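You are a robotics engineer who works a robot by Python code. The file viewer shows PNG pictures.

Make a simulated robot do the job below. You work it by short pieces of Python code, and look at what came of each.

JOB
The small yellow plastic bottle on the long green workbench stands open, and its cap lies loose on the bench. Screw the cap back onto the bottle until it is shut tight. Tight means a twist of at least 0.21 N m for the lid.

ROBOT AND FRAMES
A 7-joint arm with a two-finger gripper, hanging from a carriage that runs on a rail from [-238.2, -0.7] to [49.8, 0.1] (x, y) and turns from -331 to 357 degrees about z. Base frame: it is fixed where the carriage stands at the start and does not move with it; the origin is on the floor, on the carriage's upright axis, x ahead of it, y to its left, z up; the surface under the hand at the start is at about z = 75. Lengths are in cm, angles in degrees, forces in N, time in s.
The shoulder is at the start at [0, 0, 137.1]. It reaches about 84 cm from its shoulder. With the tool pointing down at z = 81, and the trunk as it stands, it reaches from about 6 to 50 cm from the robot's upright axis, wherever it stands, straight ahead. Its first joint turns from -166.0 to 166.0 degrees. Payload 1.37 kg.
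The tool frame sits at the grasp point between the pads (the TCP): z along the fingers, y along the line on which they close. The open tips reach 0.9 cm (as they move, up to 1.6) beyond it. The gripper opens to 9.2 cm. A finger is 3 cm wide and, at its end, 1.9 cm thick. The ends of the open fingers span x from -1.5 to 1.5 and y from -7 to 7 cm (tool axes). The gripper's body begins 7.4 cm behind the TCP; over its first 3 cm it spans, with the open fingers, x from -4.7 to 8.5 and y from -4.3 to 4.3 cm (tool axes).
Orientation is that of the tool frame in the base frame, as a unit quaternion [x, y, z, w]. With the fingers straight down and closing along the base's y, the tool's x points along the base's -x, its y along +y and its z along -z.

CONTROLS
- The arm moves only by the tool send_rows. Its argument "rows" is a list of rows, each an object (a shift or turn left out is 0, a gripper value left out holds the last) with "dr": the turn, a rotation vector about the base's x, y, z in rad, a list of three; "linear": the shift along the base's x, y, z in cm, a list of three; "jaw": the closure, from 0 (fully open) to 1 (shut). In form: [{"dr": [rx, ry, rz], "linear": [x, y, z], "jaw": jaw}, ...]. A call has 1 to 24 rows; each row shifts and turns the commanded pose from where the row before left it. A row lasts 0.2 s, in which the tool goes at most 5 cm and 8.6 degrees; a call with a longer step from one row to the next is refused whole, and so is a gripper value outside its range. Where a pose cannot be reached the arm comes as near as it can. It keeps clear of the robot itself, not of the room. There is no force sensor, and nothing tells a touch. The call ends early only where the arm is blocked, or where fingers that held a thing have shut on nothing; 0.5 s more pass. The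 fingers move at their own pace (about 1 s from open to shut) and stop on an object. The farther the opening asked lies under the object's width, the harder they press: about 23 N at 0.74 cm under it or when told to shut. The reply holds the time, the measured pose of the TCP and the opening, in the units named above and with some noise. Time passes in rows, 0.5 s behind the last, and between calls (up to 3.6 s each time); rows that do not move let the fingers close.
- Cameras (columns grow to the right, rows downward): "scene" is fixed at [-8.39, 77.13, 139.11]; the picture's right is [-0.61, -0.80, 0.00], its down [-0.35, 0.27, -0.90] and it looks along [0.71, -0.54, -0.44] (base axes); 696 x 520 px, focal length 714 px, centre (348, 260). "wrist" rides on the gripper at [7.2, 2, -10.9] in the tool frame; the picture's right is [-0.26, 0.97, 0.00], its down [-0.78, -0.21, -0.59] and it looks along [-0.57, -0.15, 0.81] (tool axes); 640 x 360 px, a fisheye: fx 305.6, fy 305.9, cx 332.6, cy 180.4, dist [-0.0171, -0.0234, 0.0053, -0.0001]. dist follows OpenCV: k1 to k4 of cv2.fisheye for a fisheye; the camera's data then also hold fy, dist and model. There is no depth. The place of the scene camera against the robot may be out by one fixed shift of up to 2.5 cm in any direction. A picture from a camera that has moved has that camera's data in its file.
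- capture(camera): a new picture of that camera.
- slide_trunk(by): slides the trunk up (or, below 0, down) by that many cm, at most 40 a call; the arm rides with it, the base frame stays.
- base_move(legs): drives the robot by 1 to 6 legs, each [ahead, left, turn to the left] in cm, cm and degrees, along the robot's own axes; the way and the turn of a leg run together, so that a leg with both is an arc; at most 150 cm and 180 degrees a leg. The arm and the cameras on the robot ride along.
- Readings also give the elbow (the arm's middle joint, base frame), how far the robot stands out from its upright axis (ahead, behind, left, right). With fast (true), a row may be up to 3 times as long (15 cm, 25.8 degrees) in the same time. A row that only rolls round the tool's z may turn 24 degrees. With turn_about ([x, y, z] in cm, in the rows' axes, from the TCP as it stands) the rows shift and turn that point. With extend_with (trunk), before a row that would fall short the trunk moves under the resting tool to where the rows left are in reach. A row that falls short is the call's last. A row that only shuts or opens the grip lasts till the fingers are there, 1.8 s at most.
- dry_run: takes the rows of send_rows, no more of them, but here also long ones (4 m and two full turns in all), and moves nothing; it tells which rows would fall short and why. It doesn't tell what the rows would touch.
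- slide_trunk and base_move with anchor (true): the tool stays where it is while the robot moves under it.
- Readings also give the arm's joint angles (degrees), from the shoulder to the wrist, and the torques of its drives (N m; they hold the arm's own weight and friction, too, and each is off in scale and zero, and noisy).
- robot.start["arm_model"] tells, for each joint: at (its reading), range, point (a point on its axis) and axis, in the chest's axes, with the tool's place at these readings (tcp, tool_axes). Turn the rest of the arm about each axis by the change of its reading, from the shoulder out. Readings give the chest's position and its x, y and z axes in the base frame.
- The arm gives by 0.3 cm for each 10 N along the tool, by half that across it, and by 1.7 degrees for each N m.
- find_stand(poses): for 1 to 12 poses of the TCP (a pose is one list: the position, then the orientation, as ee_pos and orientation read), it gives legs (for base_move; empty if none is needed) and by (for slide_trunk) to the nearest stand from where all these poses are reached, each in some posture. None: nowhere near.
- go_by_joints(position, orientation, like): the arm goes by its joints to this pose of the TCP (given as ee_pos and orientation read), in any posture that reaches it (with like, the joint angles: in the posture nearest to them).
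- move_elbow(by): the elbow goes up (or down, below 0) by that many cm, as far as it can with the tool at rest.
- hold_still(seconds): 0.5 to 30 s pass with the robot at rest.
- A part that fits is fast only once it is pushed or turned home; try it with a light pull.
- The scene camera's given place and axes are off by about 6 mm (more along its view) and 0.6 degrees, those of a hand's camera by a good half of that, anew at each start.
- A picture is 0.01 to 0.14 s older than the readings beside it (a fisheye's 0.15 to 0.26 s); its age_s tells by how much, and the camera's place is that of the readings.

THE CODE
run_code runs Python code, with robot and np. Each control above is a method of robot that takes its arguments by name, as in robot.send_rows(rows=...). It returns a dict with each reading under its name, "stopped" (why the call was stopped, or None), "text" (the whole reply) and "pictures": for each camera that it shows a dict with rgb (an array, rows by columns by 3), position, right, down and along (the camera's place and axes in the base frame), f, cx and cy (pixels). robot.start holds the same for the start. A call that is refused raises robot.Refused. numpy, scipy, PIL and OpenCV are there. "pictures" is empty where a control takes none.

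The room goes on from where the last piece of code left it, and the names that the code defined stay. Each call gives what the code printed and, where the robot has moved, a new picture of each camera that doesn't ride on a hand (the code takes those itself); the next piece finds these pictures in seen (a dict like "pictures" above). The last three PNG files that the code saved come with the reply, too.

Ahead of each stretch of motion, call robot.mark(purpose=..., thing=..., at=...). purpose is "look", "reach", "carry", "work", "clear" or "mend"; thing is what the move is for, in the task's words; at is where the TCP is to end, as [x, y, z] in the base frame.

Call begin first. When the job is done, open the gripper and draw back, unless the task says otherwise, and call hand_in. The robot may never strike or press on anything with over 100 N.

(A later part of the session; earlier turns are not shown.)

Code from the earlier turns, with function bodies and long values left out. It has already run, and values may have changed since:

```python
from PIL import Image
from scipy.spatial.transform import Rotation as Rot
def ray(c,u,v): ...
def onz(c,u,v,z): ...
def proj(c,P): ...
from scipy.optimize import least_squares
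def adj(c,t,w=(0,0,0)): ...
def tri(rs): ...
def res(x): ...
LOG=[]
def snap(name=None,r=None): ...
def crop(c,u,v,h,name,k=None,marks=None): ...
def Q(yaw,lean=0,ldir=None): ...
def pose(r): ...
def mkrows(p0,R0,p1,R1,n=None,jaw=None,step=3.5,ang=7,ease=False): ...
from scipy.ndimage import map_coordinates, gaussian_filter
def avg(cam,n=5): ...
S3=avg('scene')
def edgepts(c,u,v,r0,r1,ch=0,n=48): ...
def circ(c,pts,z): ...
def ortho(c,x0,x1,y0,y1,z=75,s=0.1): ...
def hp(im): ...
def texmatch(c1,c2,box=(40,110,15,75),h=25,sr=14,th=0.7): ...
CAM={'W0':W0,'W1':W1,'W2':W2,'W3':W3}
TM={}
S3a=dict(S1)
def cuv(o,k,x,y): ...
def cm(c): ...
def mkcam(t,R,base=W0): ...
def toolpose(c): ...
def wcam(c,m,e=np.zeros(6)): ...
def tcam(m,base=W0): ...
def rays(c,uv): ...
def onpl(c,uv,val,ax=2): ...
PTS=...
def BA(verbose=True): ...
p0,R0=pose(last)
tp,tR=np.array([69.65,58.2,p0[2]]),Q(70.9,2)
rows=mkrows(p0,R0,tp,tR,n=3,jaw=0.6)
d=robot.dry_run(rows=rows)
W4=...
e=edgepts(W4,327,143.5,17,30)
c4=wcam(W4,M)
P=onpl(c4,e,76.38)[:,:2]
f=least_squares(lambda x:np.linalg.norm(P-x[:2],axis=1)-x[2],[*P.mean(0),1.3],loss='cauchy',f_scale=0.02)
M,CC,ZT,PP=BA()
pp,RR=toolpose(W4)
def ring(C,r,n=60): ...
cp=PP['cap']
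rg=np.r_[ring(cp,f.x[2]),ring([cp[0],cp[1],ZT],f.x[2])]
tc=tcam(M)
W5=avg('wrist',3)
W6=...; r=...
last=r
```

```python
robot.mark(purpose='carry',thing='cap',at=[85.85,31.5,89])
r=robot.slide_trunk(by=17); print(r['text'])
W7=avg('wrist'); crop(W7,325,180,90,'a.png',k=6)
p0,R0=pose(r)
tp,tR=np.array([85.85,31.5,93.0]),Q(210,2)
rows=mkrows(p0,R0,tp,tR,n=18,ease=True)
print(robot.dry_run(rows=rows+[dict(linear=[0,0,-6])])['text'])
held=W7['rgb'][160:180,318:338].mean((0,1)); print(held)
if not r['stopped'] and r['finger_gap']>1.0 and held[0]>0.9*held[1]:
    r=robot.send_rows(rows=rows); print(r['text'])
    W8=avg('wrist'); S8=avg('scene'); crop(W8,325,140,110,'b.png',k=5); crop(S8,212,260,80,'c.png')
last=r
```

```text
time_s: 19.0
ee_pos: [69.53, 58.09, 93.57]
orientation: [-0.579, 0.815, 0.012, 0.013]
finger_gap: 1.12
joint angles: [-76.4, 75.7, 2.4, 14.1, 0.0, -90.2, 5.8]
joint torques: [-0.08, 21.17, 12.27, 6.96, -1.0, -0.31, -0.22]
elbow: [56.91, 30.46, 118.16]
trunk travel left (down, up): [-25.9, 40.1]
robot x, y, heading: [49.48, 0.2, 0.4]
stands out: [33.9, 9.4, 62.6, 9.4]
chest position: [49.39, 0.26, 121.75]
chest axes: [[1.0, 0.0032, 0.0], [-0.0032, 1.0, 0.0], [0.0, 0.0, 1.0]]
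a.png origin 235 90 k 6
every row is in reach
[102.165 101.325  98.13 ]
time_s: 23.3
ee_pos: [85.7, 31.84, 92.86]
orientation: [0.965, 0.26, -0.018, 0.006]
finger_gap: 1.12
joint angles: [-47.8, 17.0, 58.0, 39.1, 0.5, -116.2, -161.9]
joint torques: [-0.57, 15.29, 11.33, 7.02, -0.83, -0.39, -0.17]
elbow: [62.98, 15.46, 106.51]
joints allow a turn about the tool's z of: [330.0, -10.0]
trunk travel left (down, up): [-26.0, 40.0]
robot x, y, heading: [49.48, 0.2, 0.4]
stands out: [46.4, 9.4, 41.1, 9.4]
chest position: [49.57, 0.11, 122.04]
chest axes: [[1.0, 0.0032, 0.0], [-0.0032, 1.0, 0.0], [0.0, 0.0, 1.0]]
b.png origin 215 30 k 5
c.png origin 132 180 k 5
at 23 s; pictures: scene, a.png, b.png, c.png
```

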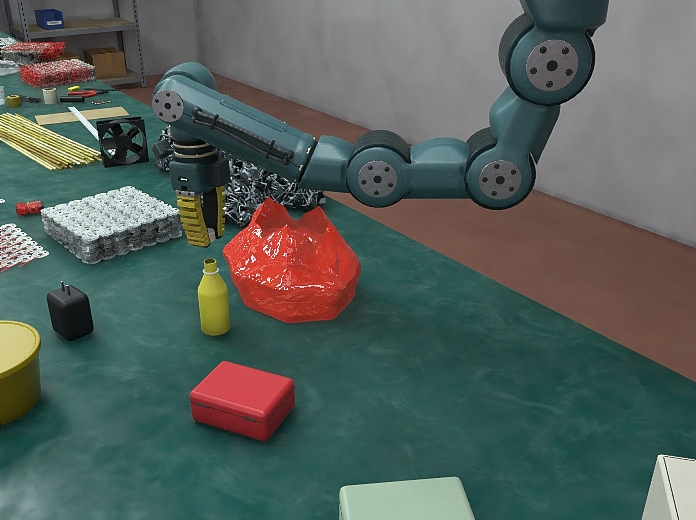

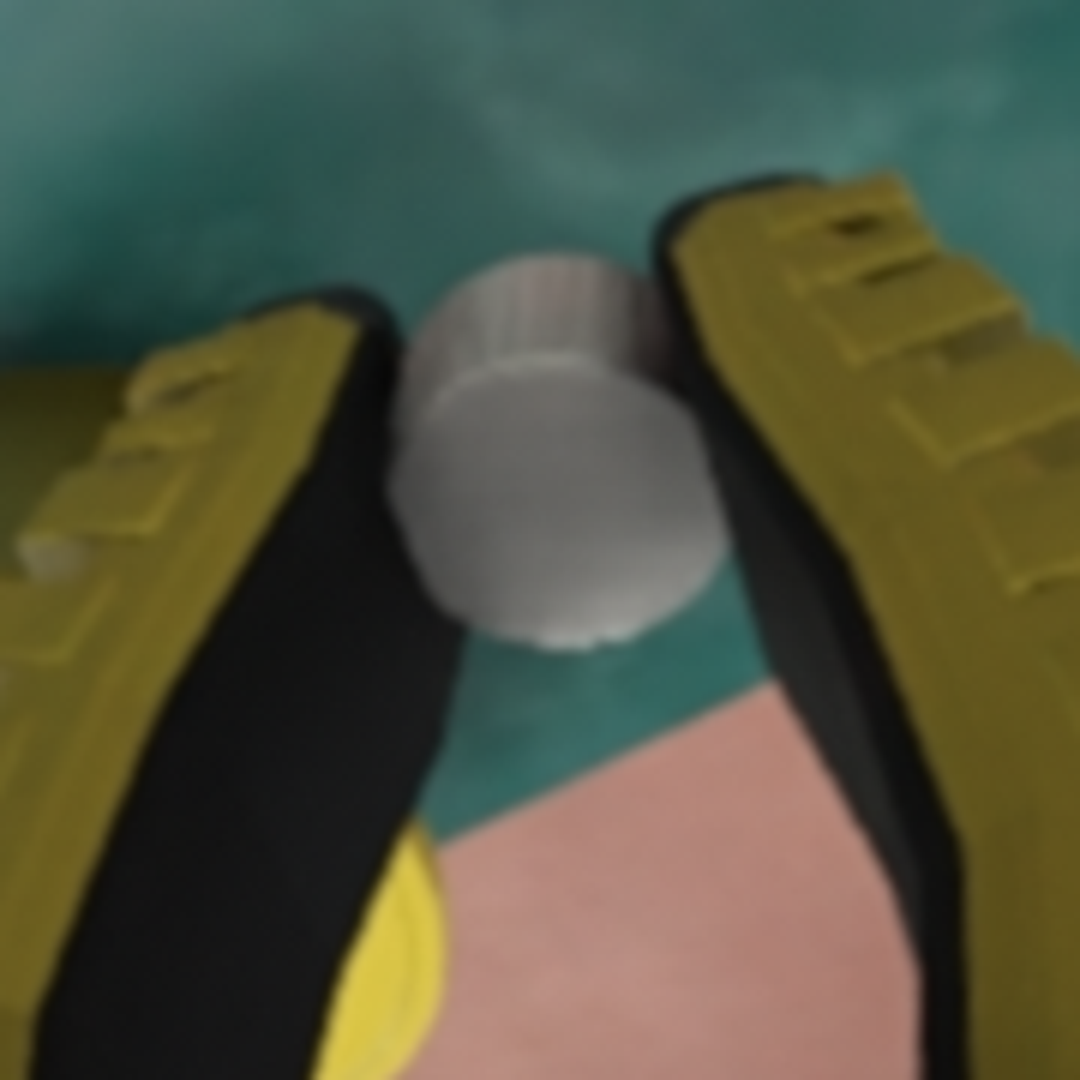

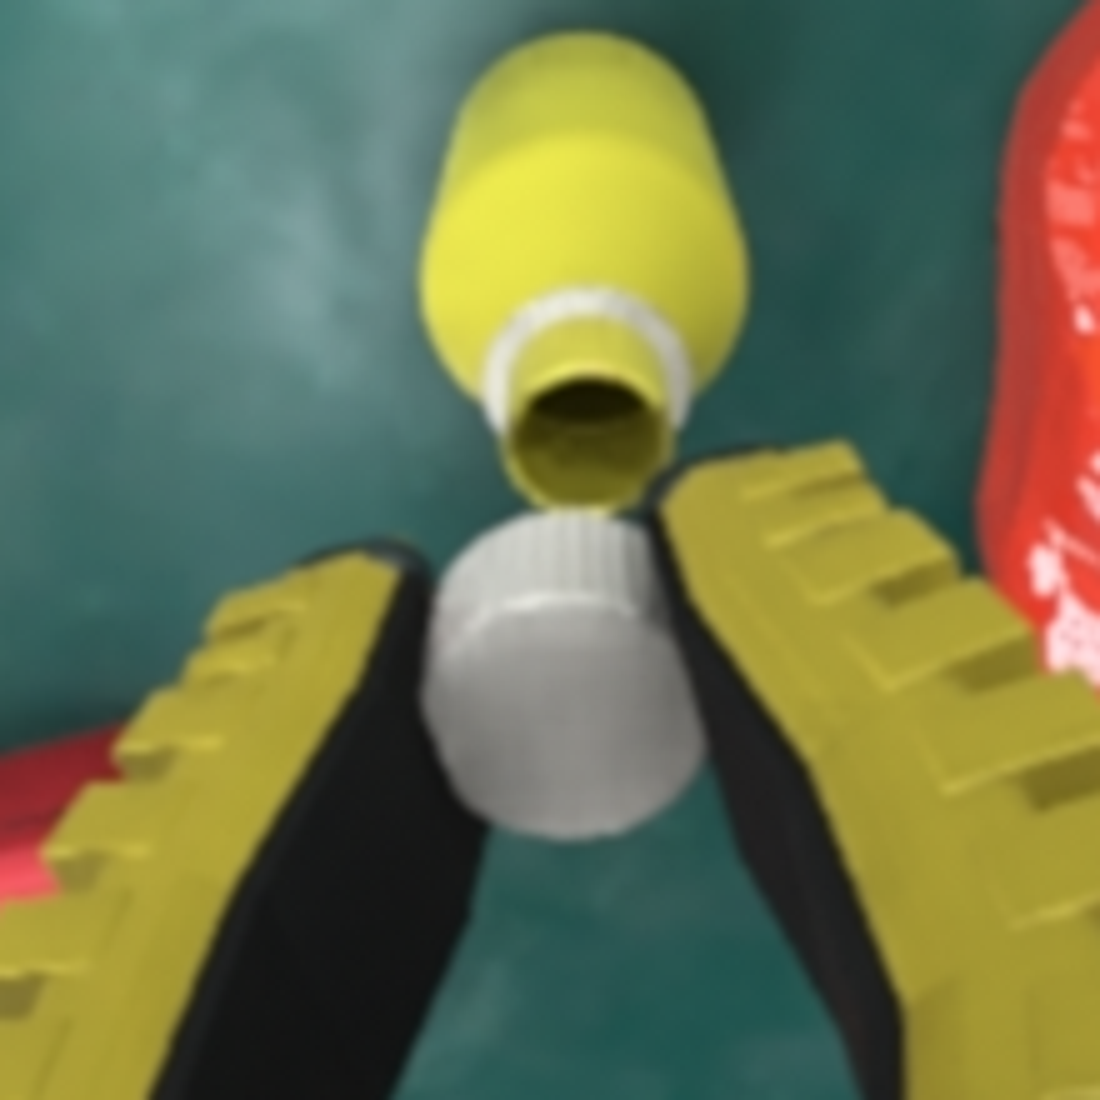

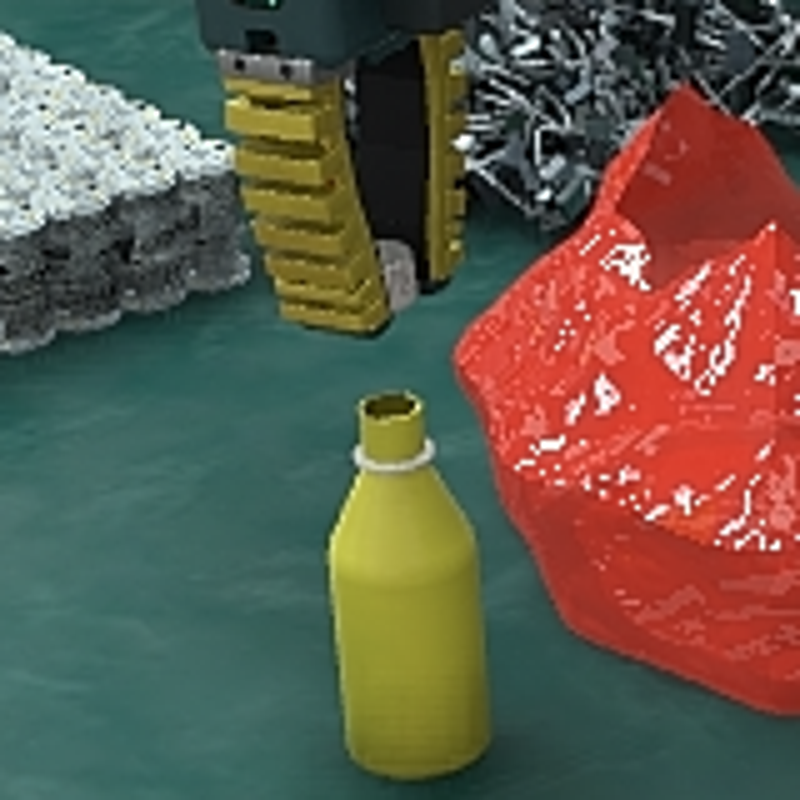

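```python
def ring3(C,ax,r,angs):
    ax=np.array(ax,float); ax/=np.linalg.norm(ax); e1=np.array([1.,0,0]); e1-=ax*(e1@ax); e1/=np.linalg.norm(e1); e2=np.cross(ax,e1); a=np.radians(angs)
    return np.array(C)+r*(np.outer(np.cos(a),e1)+np.outer(np.sin(a),e2))
def snapedge(img,uv,nrm,w=3,sign=0):
    t=np.arange(-w,w+.01,0.1); out=[]
    for q,n in zip(uv,nrm):
        pr=np.array([map_coordinates(img[:,:,k],[q[1]+t*n[1],q[0]+t*n[0]],order=3) for k in range(img.shape[2])])
        g=np.gradient(gaussian_filter(pr,(0,4),mode='nearest'),axis=1); g=np.linalg.norm(g,axis=0) if not sign else sign*g.sum(0)
        out.append(q+t[np.argmax(g)]*n)
    return np.array(out)
def arc(c,C,ax,r,angs):
    uv=proj(c,ring3(C,ax,r,angs)); tg=proj(c,ring3(C,ax,r,np.array(angs)+1))-uv; n=np.c_[tg[:,1],-tg[:,0]]; n/=np.linalg.norm(n,axis=1)[:,None]
    n*=np.sign(((uv-proj(c,C))*n).sum(1))[:,None]; return uv,n
def fitcap(W,x0,free=False,R=1.31,H=1.52,sets=((1,np.arange(-60,36,5.)),(0,np.arange(-45,45,5.)),(0,np.arange(140,236,5.)))):
    tc=tcam(M); img=W['rgb'][60:260,220:420].astype(float); off=np.array([220,60]); x=np.r_[x0,R,H]
    def geo(x,k): ax=np.array([x[3],x[4],1]); ax/=np.linalg.norm(ax); return x[:3]+k*x[6]*ax,ax,x[5]
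    for it,w in enumerate((4,3,2)):
        ob=[]
        for k,an in sets:
            uv,n=arc(tc,*geo(x,k),an); ob.append(snapedge(img,uv-off,n,w)+off)
        def rs(x):
            o=[]
            for (k,an),q in zip(sets,ob):
                uv,n=arc(tc,*geo(x,k),an); o.append(((q-uv)*n).sum(1)/0.3)
            return np.concatenate(o+[[(x[5]-R)/0.003,(x[6]-H)/0.003,x[4]/0.02]])
        f=least_squares(rs,x,loss='soft_l1'); x=f.x
    print('top',x[:3].round(3),'bottom',geo(x,1)[0].round(3),'tilt',np.degrees(x[3:5]).round(1),'res',(f.fun.std()*0.3).round(2))
    return x,np.concatenate([arc(tc,*geo(x,k),np.arange(0,360,6.))[0] for k in(0,1)])
x5,_=fitcap(W5,[0,-.1,0.3,0.03,0]); x6,_=fitcap(W6,[0,0,0.3,0.03,0]); x7,m7=fitcap(W7,[-0.1,0,0.1,0,0]); x8,m8=fitcap(W8,x7[:5],sets=((1,np.arange(-60,36,5.)),(0,np.arange(140,236,5.))))
crop(W7,328,165,42,'a.png',marks=m7); crop(W8,328,165,42,'b.png',marks=m7)
c8=wcam(W8,M); mo=PP['mouth']
crop(W8,332,88,56,'c.png',k=9,marks=proj(c8,np.r_[ring(mo,1.05),ring([mo[0],mo[1],ZT],2.4)]))
```

```text
top [-0.25  -0.1    0.545] bottom [-0.166 -0.126  2.062] tilt [ 3.2 -0.9] res 0.23
top [-0.17  -0.039  0.386] bottom [-0.084 -0.037  1.904] tilt [3.2 0.1] res 0.33
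top [-0.112 -0.072  0.036] bottom [-0.135 -0.044  1.556] tilt [-0.8  1.1] res 0.43
top [ 0.06  -0.012 -0.061] bottom [-0.099 -0.039  1.451] tilt [-6. -1.] res 0.35
a.png origin 286 123 k 10
b.png origin 286 123 k 10
c.png origin 276 32 k 9
at 23 s; pictures: a.png, b.png, c.png
```

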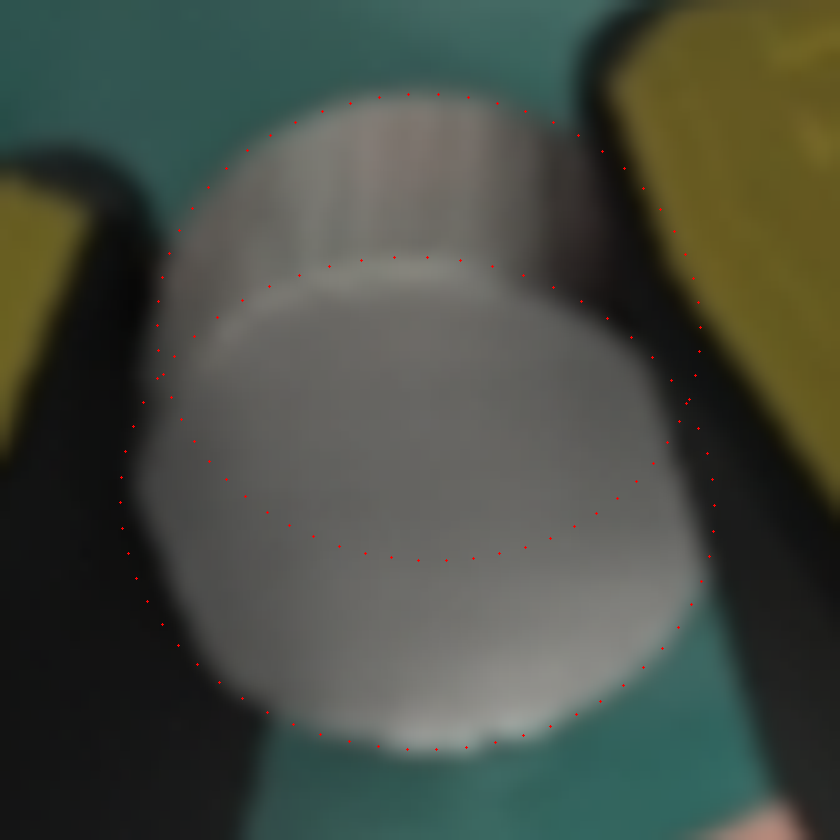

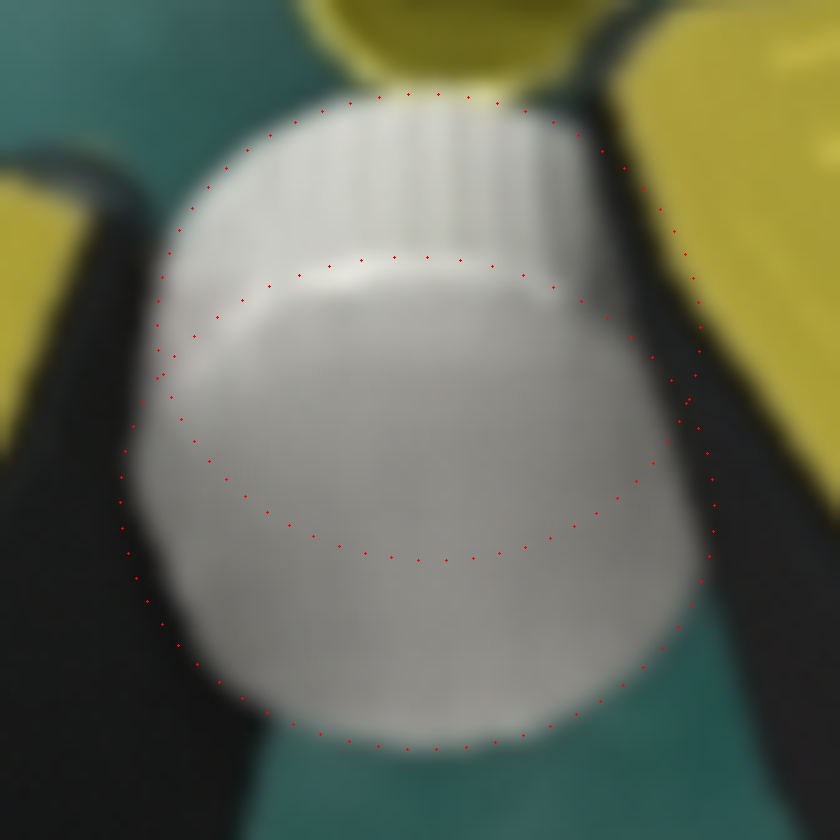

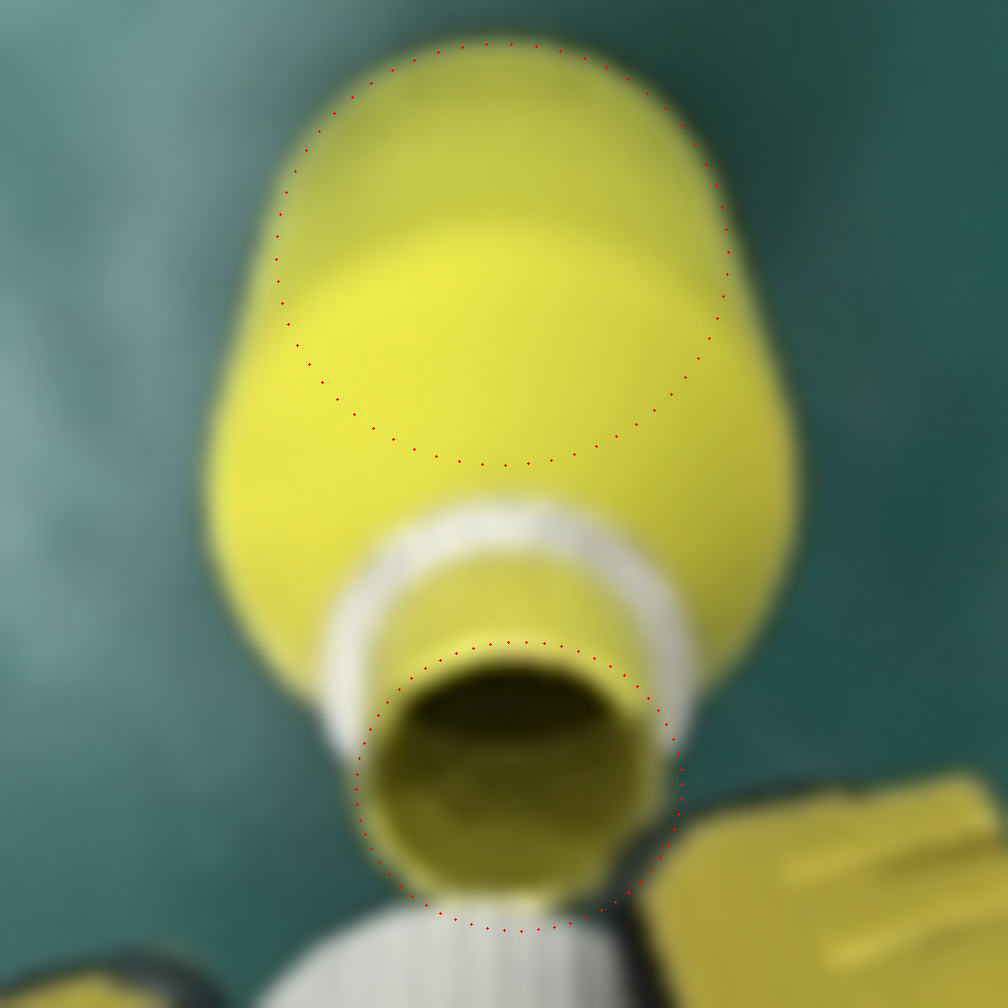

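```python
CAM['W8']=W8
img=W8['rgb'].astype(float)
x=np.array([mo[0],mo[1],0.9])
an=np.arange(-95,160,6.)
for it in range(3):
    uv,n=arc(c8,[x[0],x[1],mo[2]],[0,0,1],x[2],an); q=snapedge(img[60:200,260:400],uv-[260,60],n,2.5,sign=1)+[260,60]
    P=onpl(c8,q,mo[2])[:,:2]; f=least_squares(lambda x:np.linalg.norm(P-x[:2],axis=1)-x[2],x,loss='cauchy',f_scale=0.02); x=f.x
print(x,f.fun.std()); PTS['mouth']['W8']=proj(c8,[x[0],x[1],mo[2]])[0]; print(PTS['mouth']['W8'])
for a,b in (('W1','W8'),('W2','W8')): TM[a,b]=texmatch(CAM[a],CAM[b]); print(len(TM[a,b]))
TM['W8','S']=texmatch(W8,S3a,sr=18,th=0.65); print(len(TM['W8','S']))
M,CC,ZT,PP=BA(); mo=PP['mouth']
x7,m7=fitcap(W7,[-0.1,0,0.1,0,0])
pp,RR=toolpose(W8); print(pp,'mouth in tool',RR.inv().apply(mo-pp))
rg=np.r_[ring(mo,1.02),ring([mo[0],mo[1],ZT],2.45),ring(mo-[0,0,1.45],1.3)]
crop(W8,332,88,56,'a.png',k=9,marks=proj(CC['W8'],rg))
cr=np.r_[ring3(x7[:3],[0,0,1],1.31,np.arange(0,360,10)),ring3(x7[:3]+[0,0,1.52],[0,0,1],1.31,np.arange(0,360,10))]
crop(S8,209,252,32,'b.png',marks=proj(CC['S'],np.r_[rg,pp+RR.apply(cr)]))
```

```text
[85.91782961 31.58116421  0.84649119] 0.031474183899005255
[332.08447747 118.03928919]
21
31
27
mount [ 0.011  0.258 -0.099] [ 0.07 -0.06  0.33] sd [0.05 0.03 0.15] scene [-1.05 -1.5  -0.26] [-0.07  0.52  0.41] table 74.85 0.15 xf 1.481 med res 0.25
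[[-0.002 -0.002  0.003  0.    -0.    -0.   ]
 [ 0.108  0.026 -0.02   0.     0.001 -0.001]
 [-0.037  0.029 -0.031  0.001  0.001 -0.   ]
 [-0.062 -0.046  0.009  0.    -0.    -0.   ]
 [-0.007  0.007 -0.012 -0.     0.001 -0.   ]
 [ 0.016 -0.026  0.065  0.     0.002  0.001]]
cap [69.61 58.26 76.38] {'W1': [0.1, 0.0], 'W2': [-0.1, -0.0], 'W3': [-0.0, 0.1], 'S': [0.1, 0.1], 'W4': [0.1, 0.2]}
mouth [85.85 31.53 87.61] {'S': [-0.1, 0.3], 'W1': [0.2, 0.4], 'W2': [-0.1, -0.3], 'W8': [-0.0, 0.1]}
g1 [39.05 39.84 80.63] {'S': [0.3, 1.0], 'W0': [0.1, 0.7]}
g2 [32.18 28.27 80.79] {'S': [-0.2, -0.3], 'W0': [-0.0, -0.2]}
wb [17.03 14.73 87.76] {'S': [-0.5, -0.3], 'W0': [-0.2, -0.4]}
top [-0.131 -0.069  0.055] bottom [-0.153 -0.041  1.575] tilt [-0.8  1. ] res 0.45
[85.8328929  31.80075847 92.88824288] mouth in tool [0.07476914 0.23243396 5.28148348]
a.png origin 276 32 k 9
b.png origin 177 220 k 14
at 23 s; pictures: a.png, b.png
```

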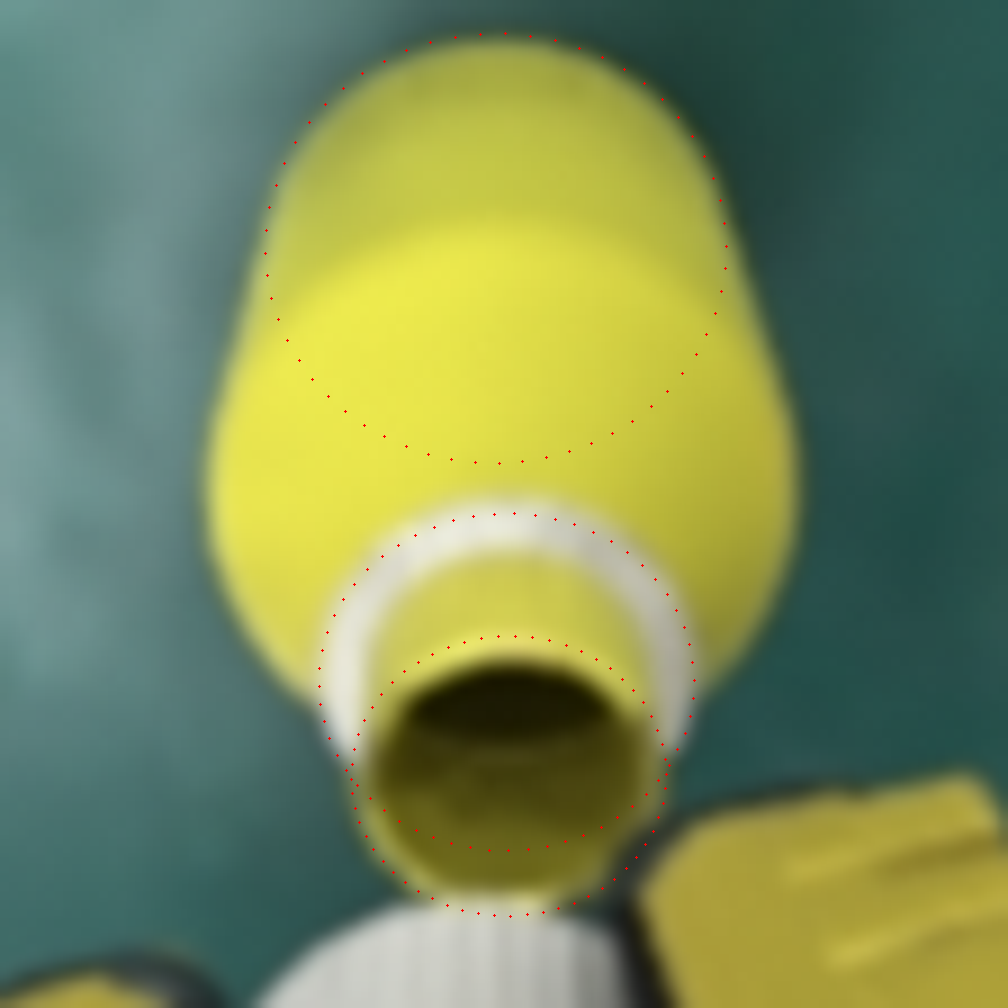

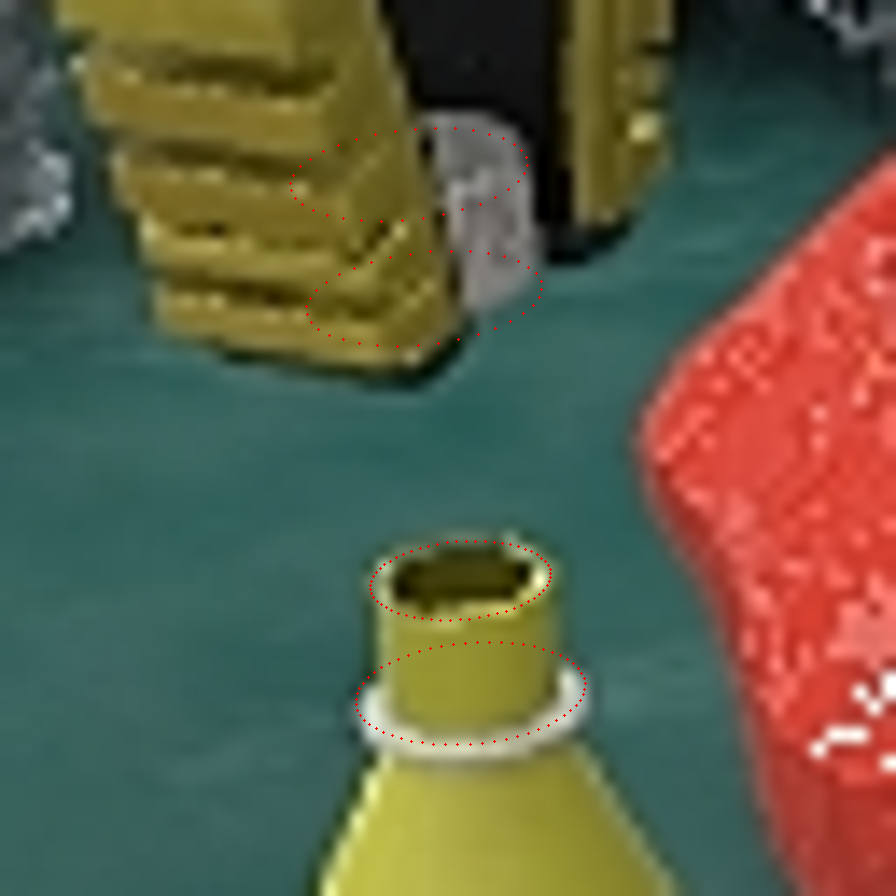

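```python
robot.mark(purpose='carry',thing='cap',at=[85.95,31.55,88.2])
p0=np.array([85.83,31.78,92.95])
r=robot.send_rows(rows=mkrows(p0,RR,[85.96,31.55,89.45],Q(212,0),n=5,ease=True)); print(r['text']); last=r
def view(r,tag=''):
    W=avg('wrist'); S=avg('scene'); pp,RR=toolpose(W); print('pose',pp.round(2),'z axis',RR.apply([0,0,1]).round(3))
    LOG.append(dict(w=W,s=S,r=r)); return W,S,pp,RR
W9,S9,pp,RR=view(r)
rg=np.r_[ring(mo,1.02),ring([mo[0],mo[1],ZT],2.45),ring(mo-[0,0,1.65],1.31)]
crop(W9,330,125,85,'a.png',k=6,marks=proj(wcam(W9,M),np.r_[rg,pp+RR.apply(cr)]))
crop(S9,209,262,32,'b.png',marks=proj(CC['S'],np.r_[rg,pp+RR.apply(cr)]))
```

```text
time_s: 24.8
ee_pos: [86.0, 31.48, 89.55]
orientation: [0.962, 0.274, 0.002, -0.003]
finger_gap: 1.12
joint angles: [-47.5, 12.2, 58.0, 40.3, 0.2, -110.1, -164.0]
joint torques: [-0.26, 15.55, 11.94, 6.27, -0.96, -0.38, -0.17]
elbow: [62.49, 14.55, 104.7]
joints allow a turn about the tool's z of: [330.0, 0.0]
trunk travel left (down, up): [-26.0, 40.0]
robot x, y, heading: [49.48, 0.2, 0.4]
stands out: [46.2, 9.4, 40.2, 9.4]
chest position: [49.57, 0.13, 122.04]
chest axes: [[1.0, 0.0032, 0.0001], [-0.0032, 1.0, 0.0001], [-0.0001, -0.0001, 1.0]]
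pose [86.   31.61 89.51] z axis [ 0.     0.009 -1.   ]
a.png origin 245 40 k 6
b.png origin 177 230 k 14
at 25 s; pictures: scene, a.png, b.png
```

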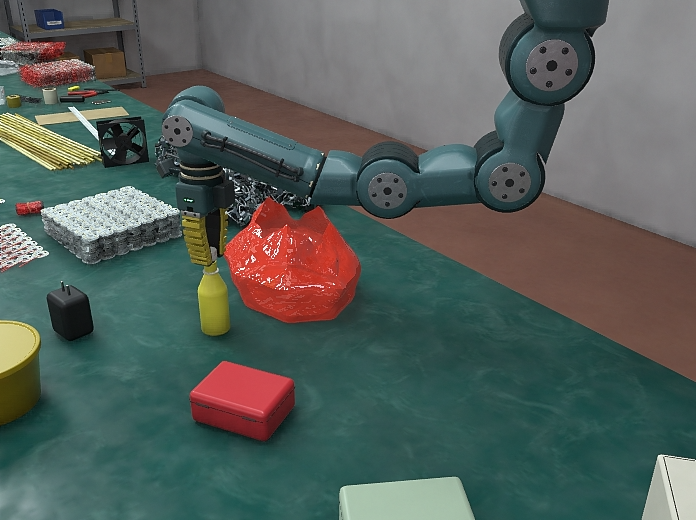

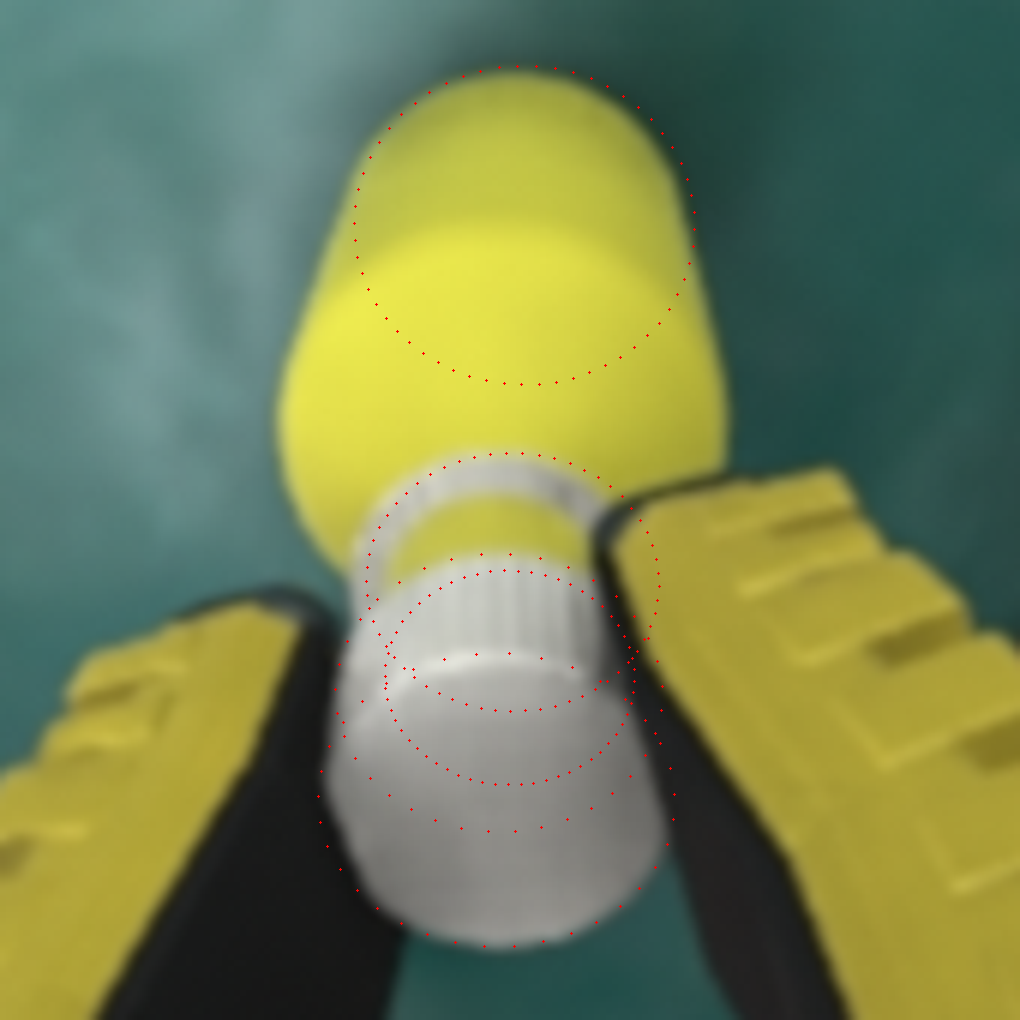

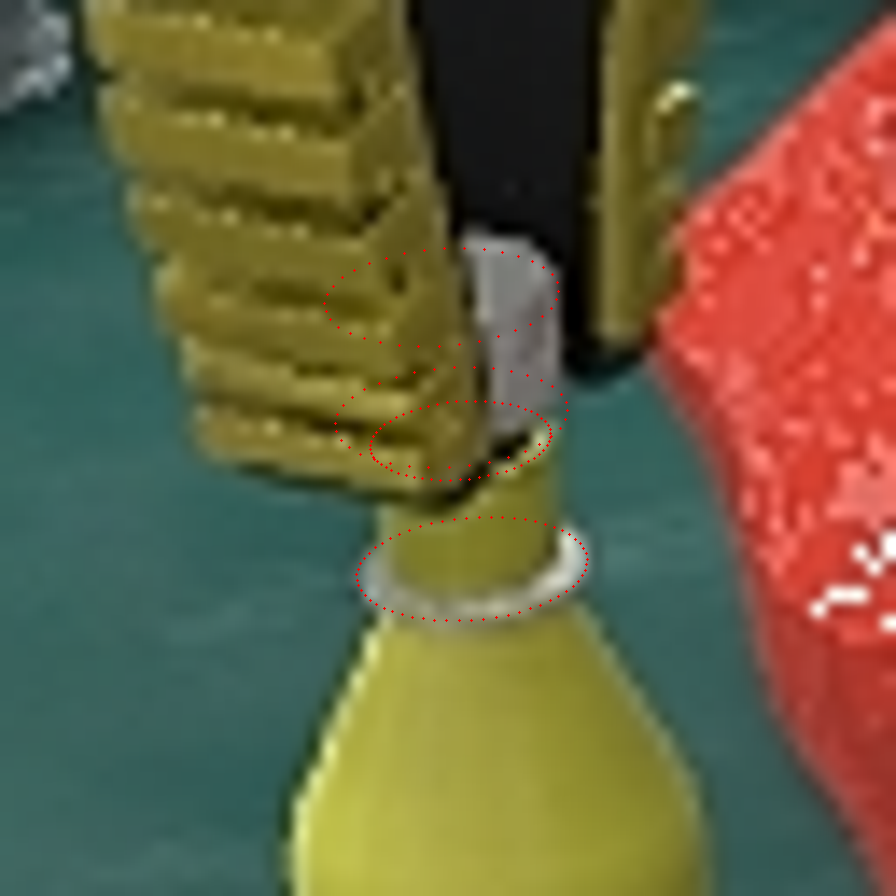

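```python
am=robot.start['arm_model']
def fk(q):
    A=np.eye(4); pts=[];axs=[]
    for i in range(7):
        a=np.array(am['axis'][i],float); a/=np.linalg.norm(a); p_=np.array(am['point'][i],float)
        pts.append(A[:3,:3]@p_+A[:3,3]); axs.append(A[:3,:3]@a)
        R=Rot.from_rotvec(a*np.radians(q[i]-am['at'][i])).as_matrix(); B=np.eye(4); B[:3,:3]=R; B[:3,3]=p_-R@p_; A=A@B
    t=A[:3,:3]@np.array(am['tcp'])+A[:3,3]
    J=np.array([np.r_[np.cross(a,(t-p_)/100),a] for a,p_ in zip(axs,pts)])
    return t,J
T0=np.array([-0.25,15.3,11.9,6.7,-0.93,-0.33,-0.18]); SD=np.array([.15,.45,.3,.25,.06,.06,.035])
def short(r):
    t,J=fk(r['joint angles']); dt=np.array(r['joint torques'])-T0
    A=np.r_[J/SD[:,None],np.diag([0,0,0,1/.1,1/.1,0])]; w=np.linalg.lstsq(A,np.r_[dt/SD,np.zeros(6)],rcond=None)[0]
    print('t',r['time_s'],r['ee_pos'],'fk',(t+r['chest position']).round(2),'j7',r['joint angles'][6],'gap',r['finger_gap'],'tq',r['joint torques'],'F',w[:3].round(1),'twist',round(dt[6],2),r['stopped'] or '')
    return w
short(last)
robot.mark(purpose='carry',thing='cap',at=[85.9,31.5,88.1])
r=robot.send_rows(rows=[dict(linear=[-0.09,-0.05,-0.2])]+[dict(linear=[0,0,-0.25])]*4); short(r); last=r
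def show(r):
    W,S,pp,RR=view(r)
    a=crop(W,330,125,85,None,k=5); b=crop(S,212,285,53,None,k=8)
    Image.fromarray(np.hstack([a[:848],b[:848]])).save('a.png'); return W,S
W10,S10=show(r); fitcap(W10,x7[:5]);
```

```text
t 24.8 [86.0, 31.48, 89.55] fk [86.28 31.36 89.43] j7 -164.0 gap 1.12 tq [-0.26, 15.55, 11.94, 6.27, -0.96, -0.38, -0.17] F [-0.1 -0.1 -0.1] twist 0.01 
t 26.2 [85.85, 31.35, 88.36] fk [86.06 31.24 88.24] j7 -163.9 gap 1.12 tq [-0.5, 14.62, 11.43, 6.74, -0.92, -0.27, -0.14] F [-0.2  0.4 -0.8] twist 0.04 
pose [85.85 31.38 88.23] z axis [-0.     0.009 -1.   ]
top [-0.191 -0.106  0.078] bottom [-0.131 -0.049  1.596] tilt [2.2 2.1] res 0.5
at 26 s; pictures: scene, a.png
```

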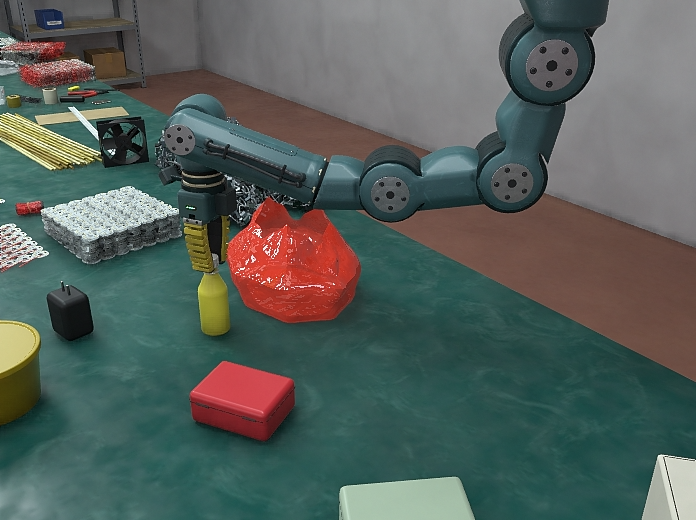

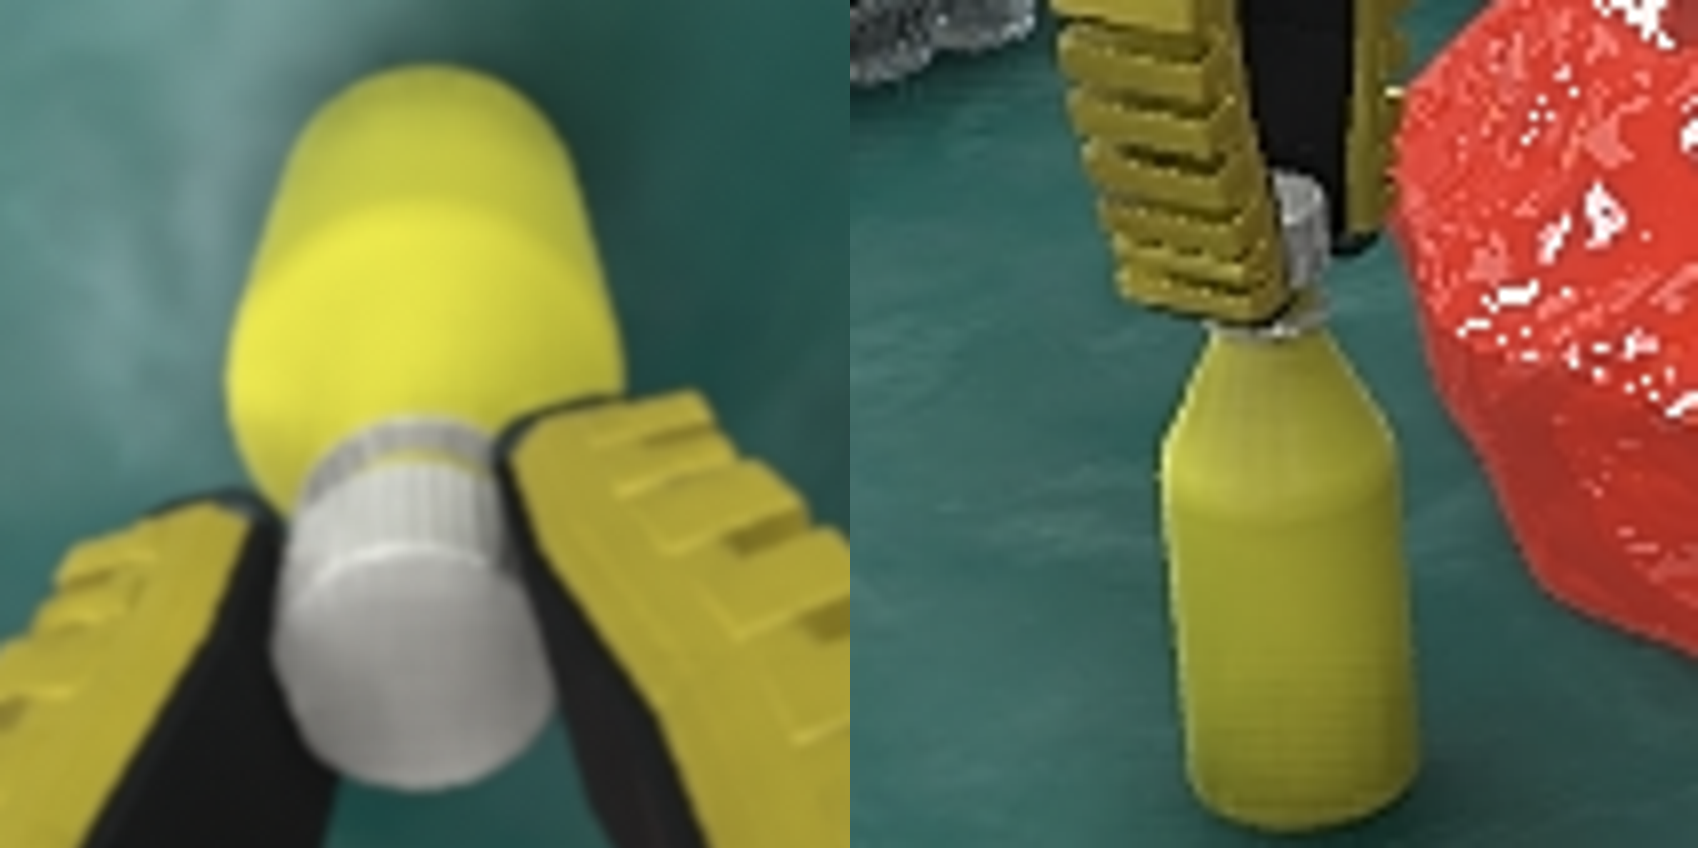

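```python
def bedge(S):
    im=S['rgb'].astype(float); g=im[:,:,0]-im[:,:,2]; out=[]
    for v0,v1 in((292,300),(318,326)):
        pr=g[v0:v1,190:240].mean(0); pr=np.interp(np.arange(0,49,.05),np.arange(50),pr); d=np.gradient(gaussian_filter(pr,16))
        out.append(190+0.05*(np.argmax(d)+np.argmin(d[:880]))/2)
    pr=g[325:342,210:220].mean(1); pr=np.interp(np.arange(0,16,.05),np.arange(17),pr); out.append(325+0.05*np.argmin(np.gradient(gaussian_filter(pr,16))))
    return np.round(out,2)
print(bedge(S8),bedge(S9),bedge(S10))
robot.mark(purpose='work',thing='cap',at=[85.87,31.5,87.9])
r=robot.send_rows(rows=[dict(linear=[0,0.025,-0.14],dr=[-0.0025,0,0])]*3); short(r); last=r
W11,S11=show(r); fitcap(W11,x7[:5]); print(bedge(S11))
```

```text
[212.45 214.78 335.05] [212.45 214.75 335.1 ] [212.5  214.78 335.05]
t 26.9 [85.81, 31.51, 88.17] fk [85.9  31.47 88.2 ] j7 -163.8 gap 1.12 tq [0.29, 12.05, 9.83, 5.41, -0.87, -0.35, -0.18] F [ 0.6 -0.9 -5.1] twist 0.0 
pose [85.73 31.57 88.14] z axis [-0.001 -0.002 -1.   ]
top [-0.178 -0.102  0.058] bottom [-0.119 -0.031  1.576] tilt [2.3 2.7] res 0.57
[212.38 214.58 335.2 ]
at 27 s; pictures: scene, a.png
```

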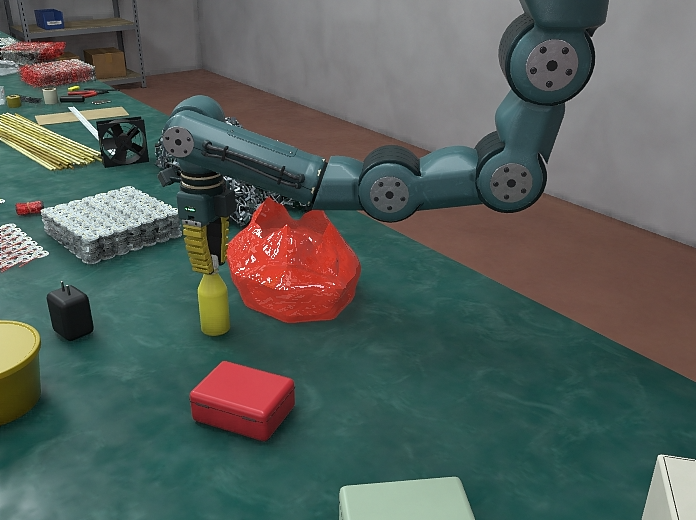

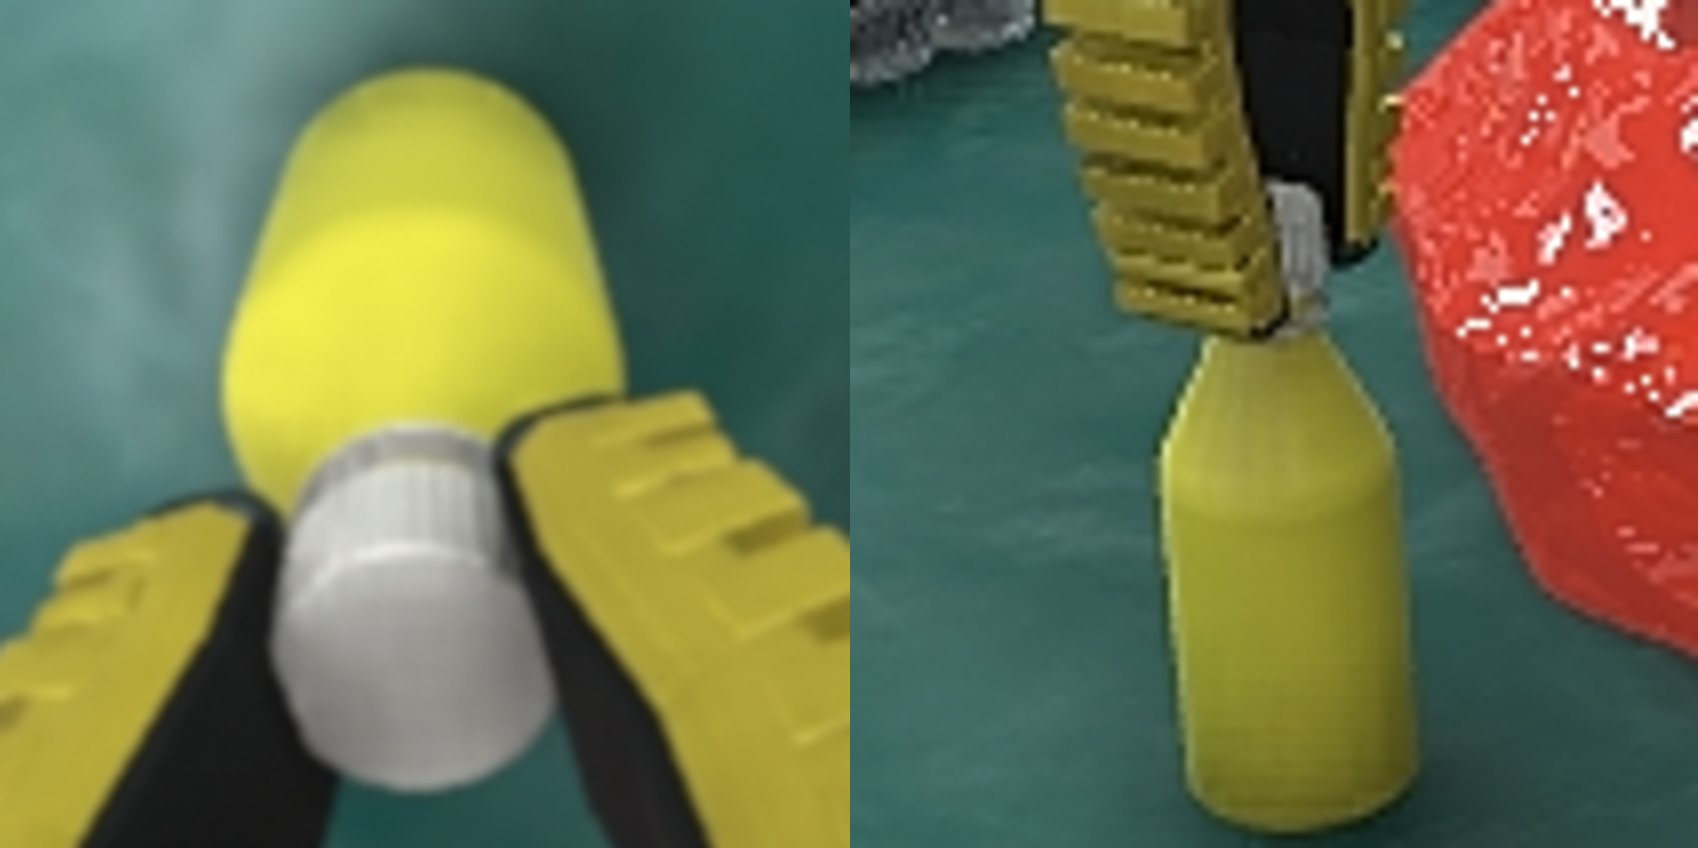

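```python
def turn(deg,dz,n=None,off=(-0.1,-0.03,0),dxy=(0,0)):
    global last
    n=n or int(np.ceil(abs(deg)/8.5)); R=Rot.from_quat(last['orientation'])
    r=robot.send_rows(rows=[dict(dr=[0,0,float(-np.radians(deg)/n)],linear=[dxy[0]/n,dxy[1]/n,dz/n])]*n,turn_about=list(map(float,R.apply(off))))
    last=r; return short(r)
robot.mark(purpose='work',thing='cap',at=[85.8,31.5,87.8])
turn(119,-0.2)
W12,S12=show(last); fitcap(W12,x7[:5]); print(bedge(S12))
```

```text
t 30.2 [86.05, 31.4, 88.04] fk [86.03 31.33 88.08] j7 -45.4 gap 1.16 tq [0.04, 12.23, 9.32, 5.07, -0.6, -0.5, -0.15] F [-0.3 -0.8 -5.6] twist 0.03 
pose [85.99 31.36 88.02] z axis [ 0.001  0.002 -1.   ]
top [-0.098 -0.086 -0.012] bottom [-0.108 -0.028  1.506] tilt [-0.4  2.2] res 0.58
[212.68 214.78 334.6 ]
at 30 s; pictures: scene, a.png
```

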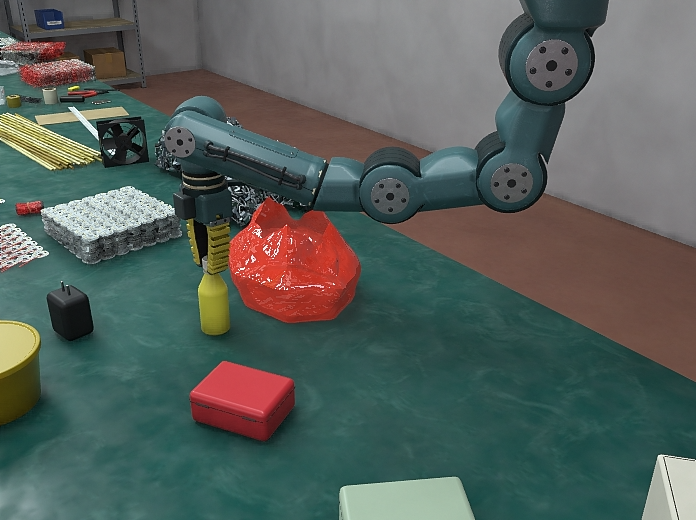

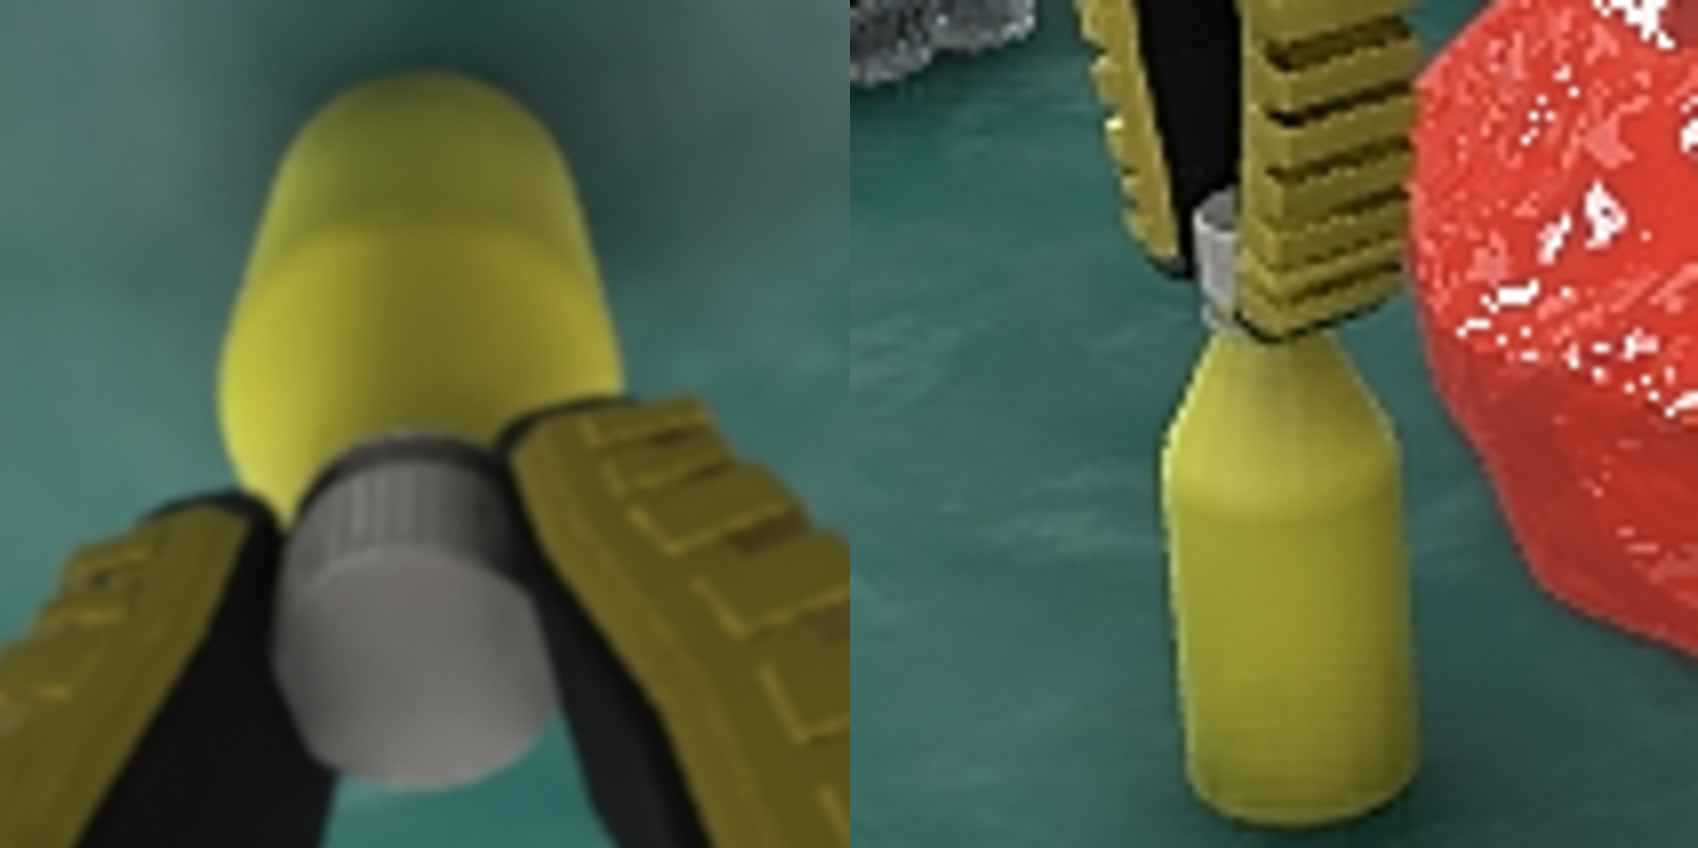

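```python
turn(119,-0.4,dxy=(-0.08,0.04))
W13,S13=show(last); fitcap(W13,x7[:5]); print(bedge(S13))
```

```text
t 33.4 [85.83, 31.56, 87.82] fk [85.86 31.52 87.94] j7 74.3 gap 1.29 tq [-1.11, 11.05, 7.42, 3.78, 0.38, -0.12, -0.22] F [ -0.7   2.2 -10.6] twist -0.04 
pose [85.77 31.51 87.97] z axis [ 0.01   0.002 -1.   ]
top [-0.162 -0.016  0.044] bottom [-0.163 -0.054  1.563] tilt [-0.  -1.4] res 0.31
[212.5  215.18 335.05]
at 33 s; pictures: scene, a.png
```

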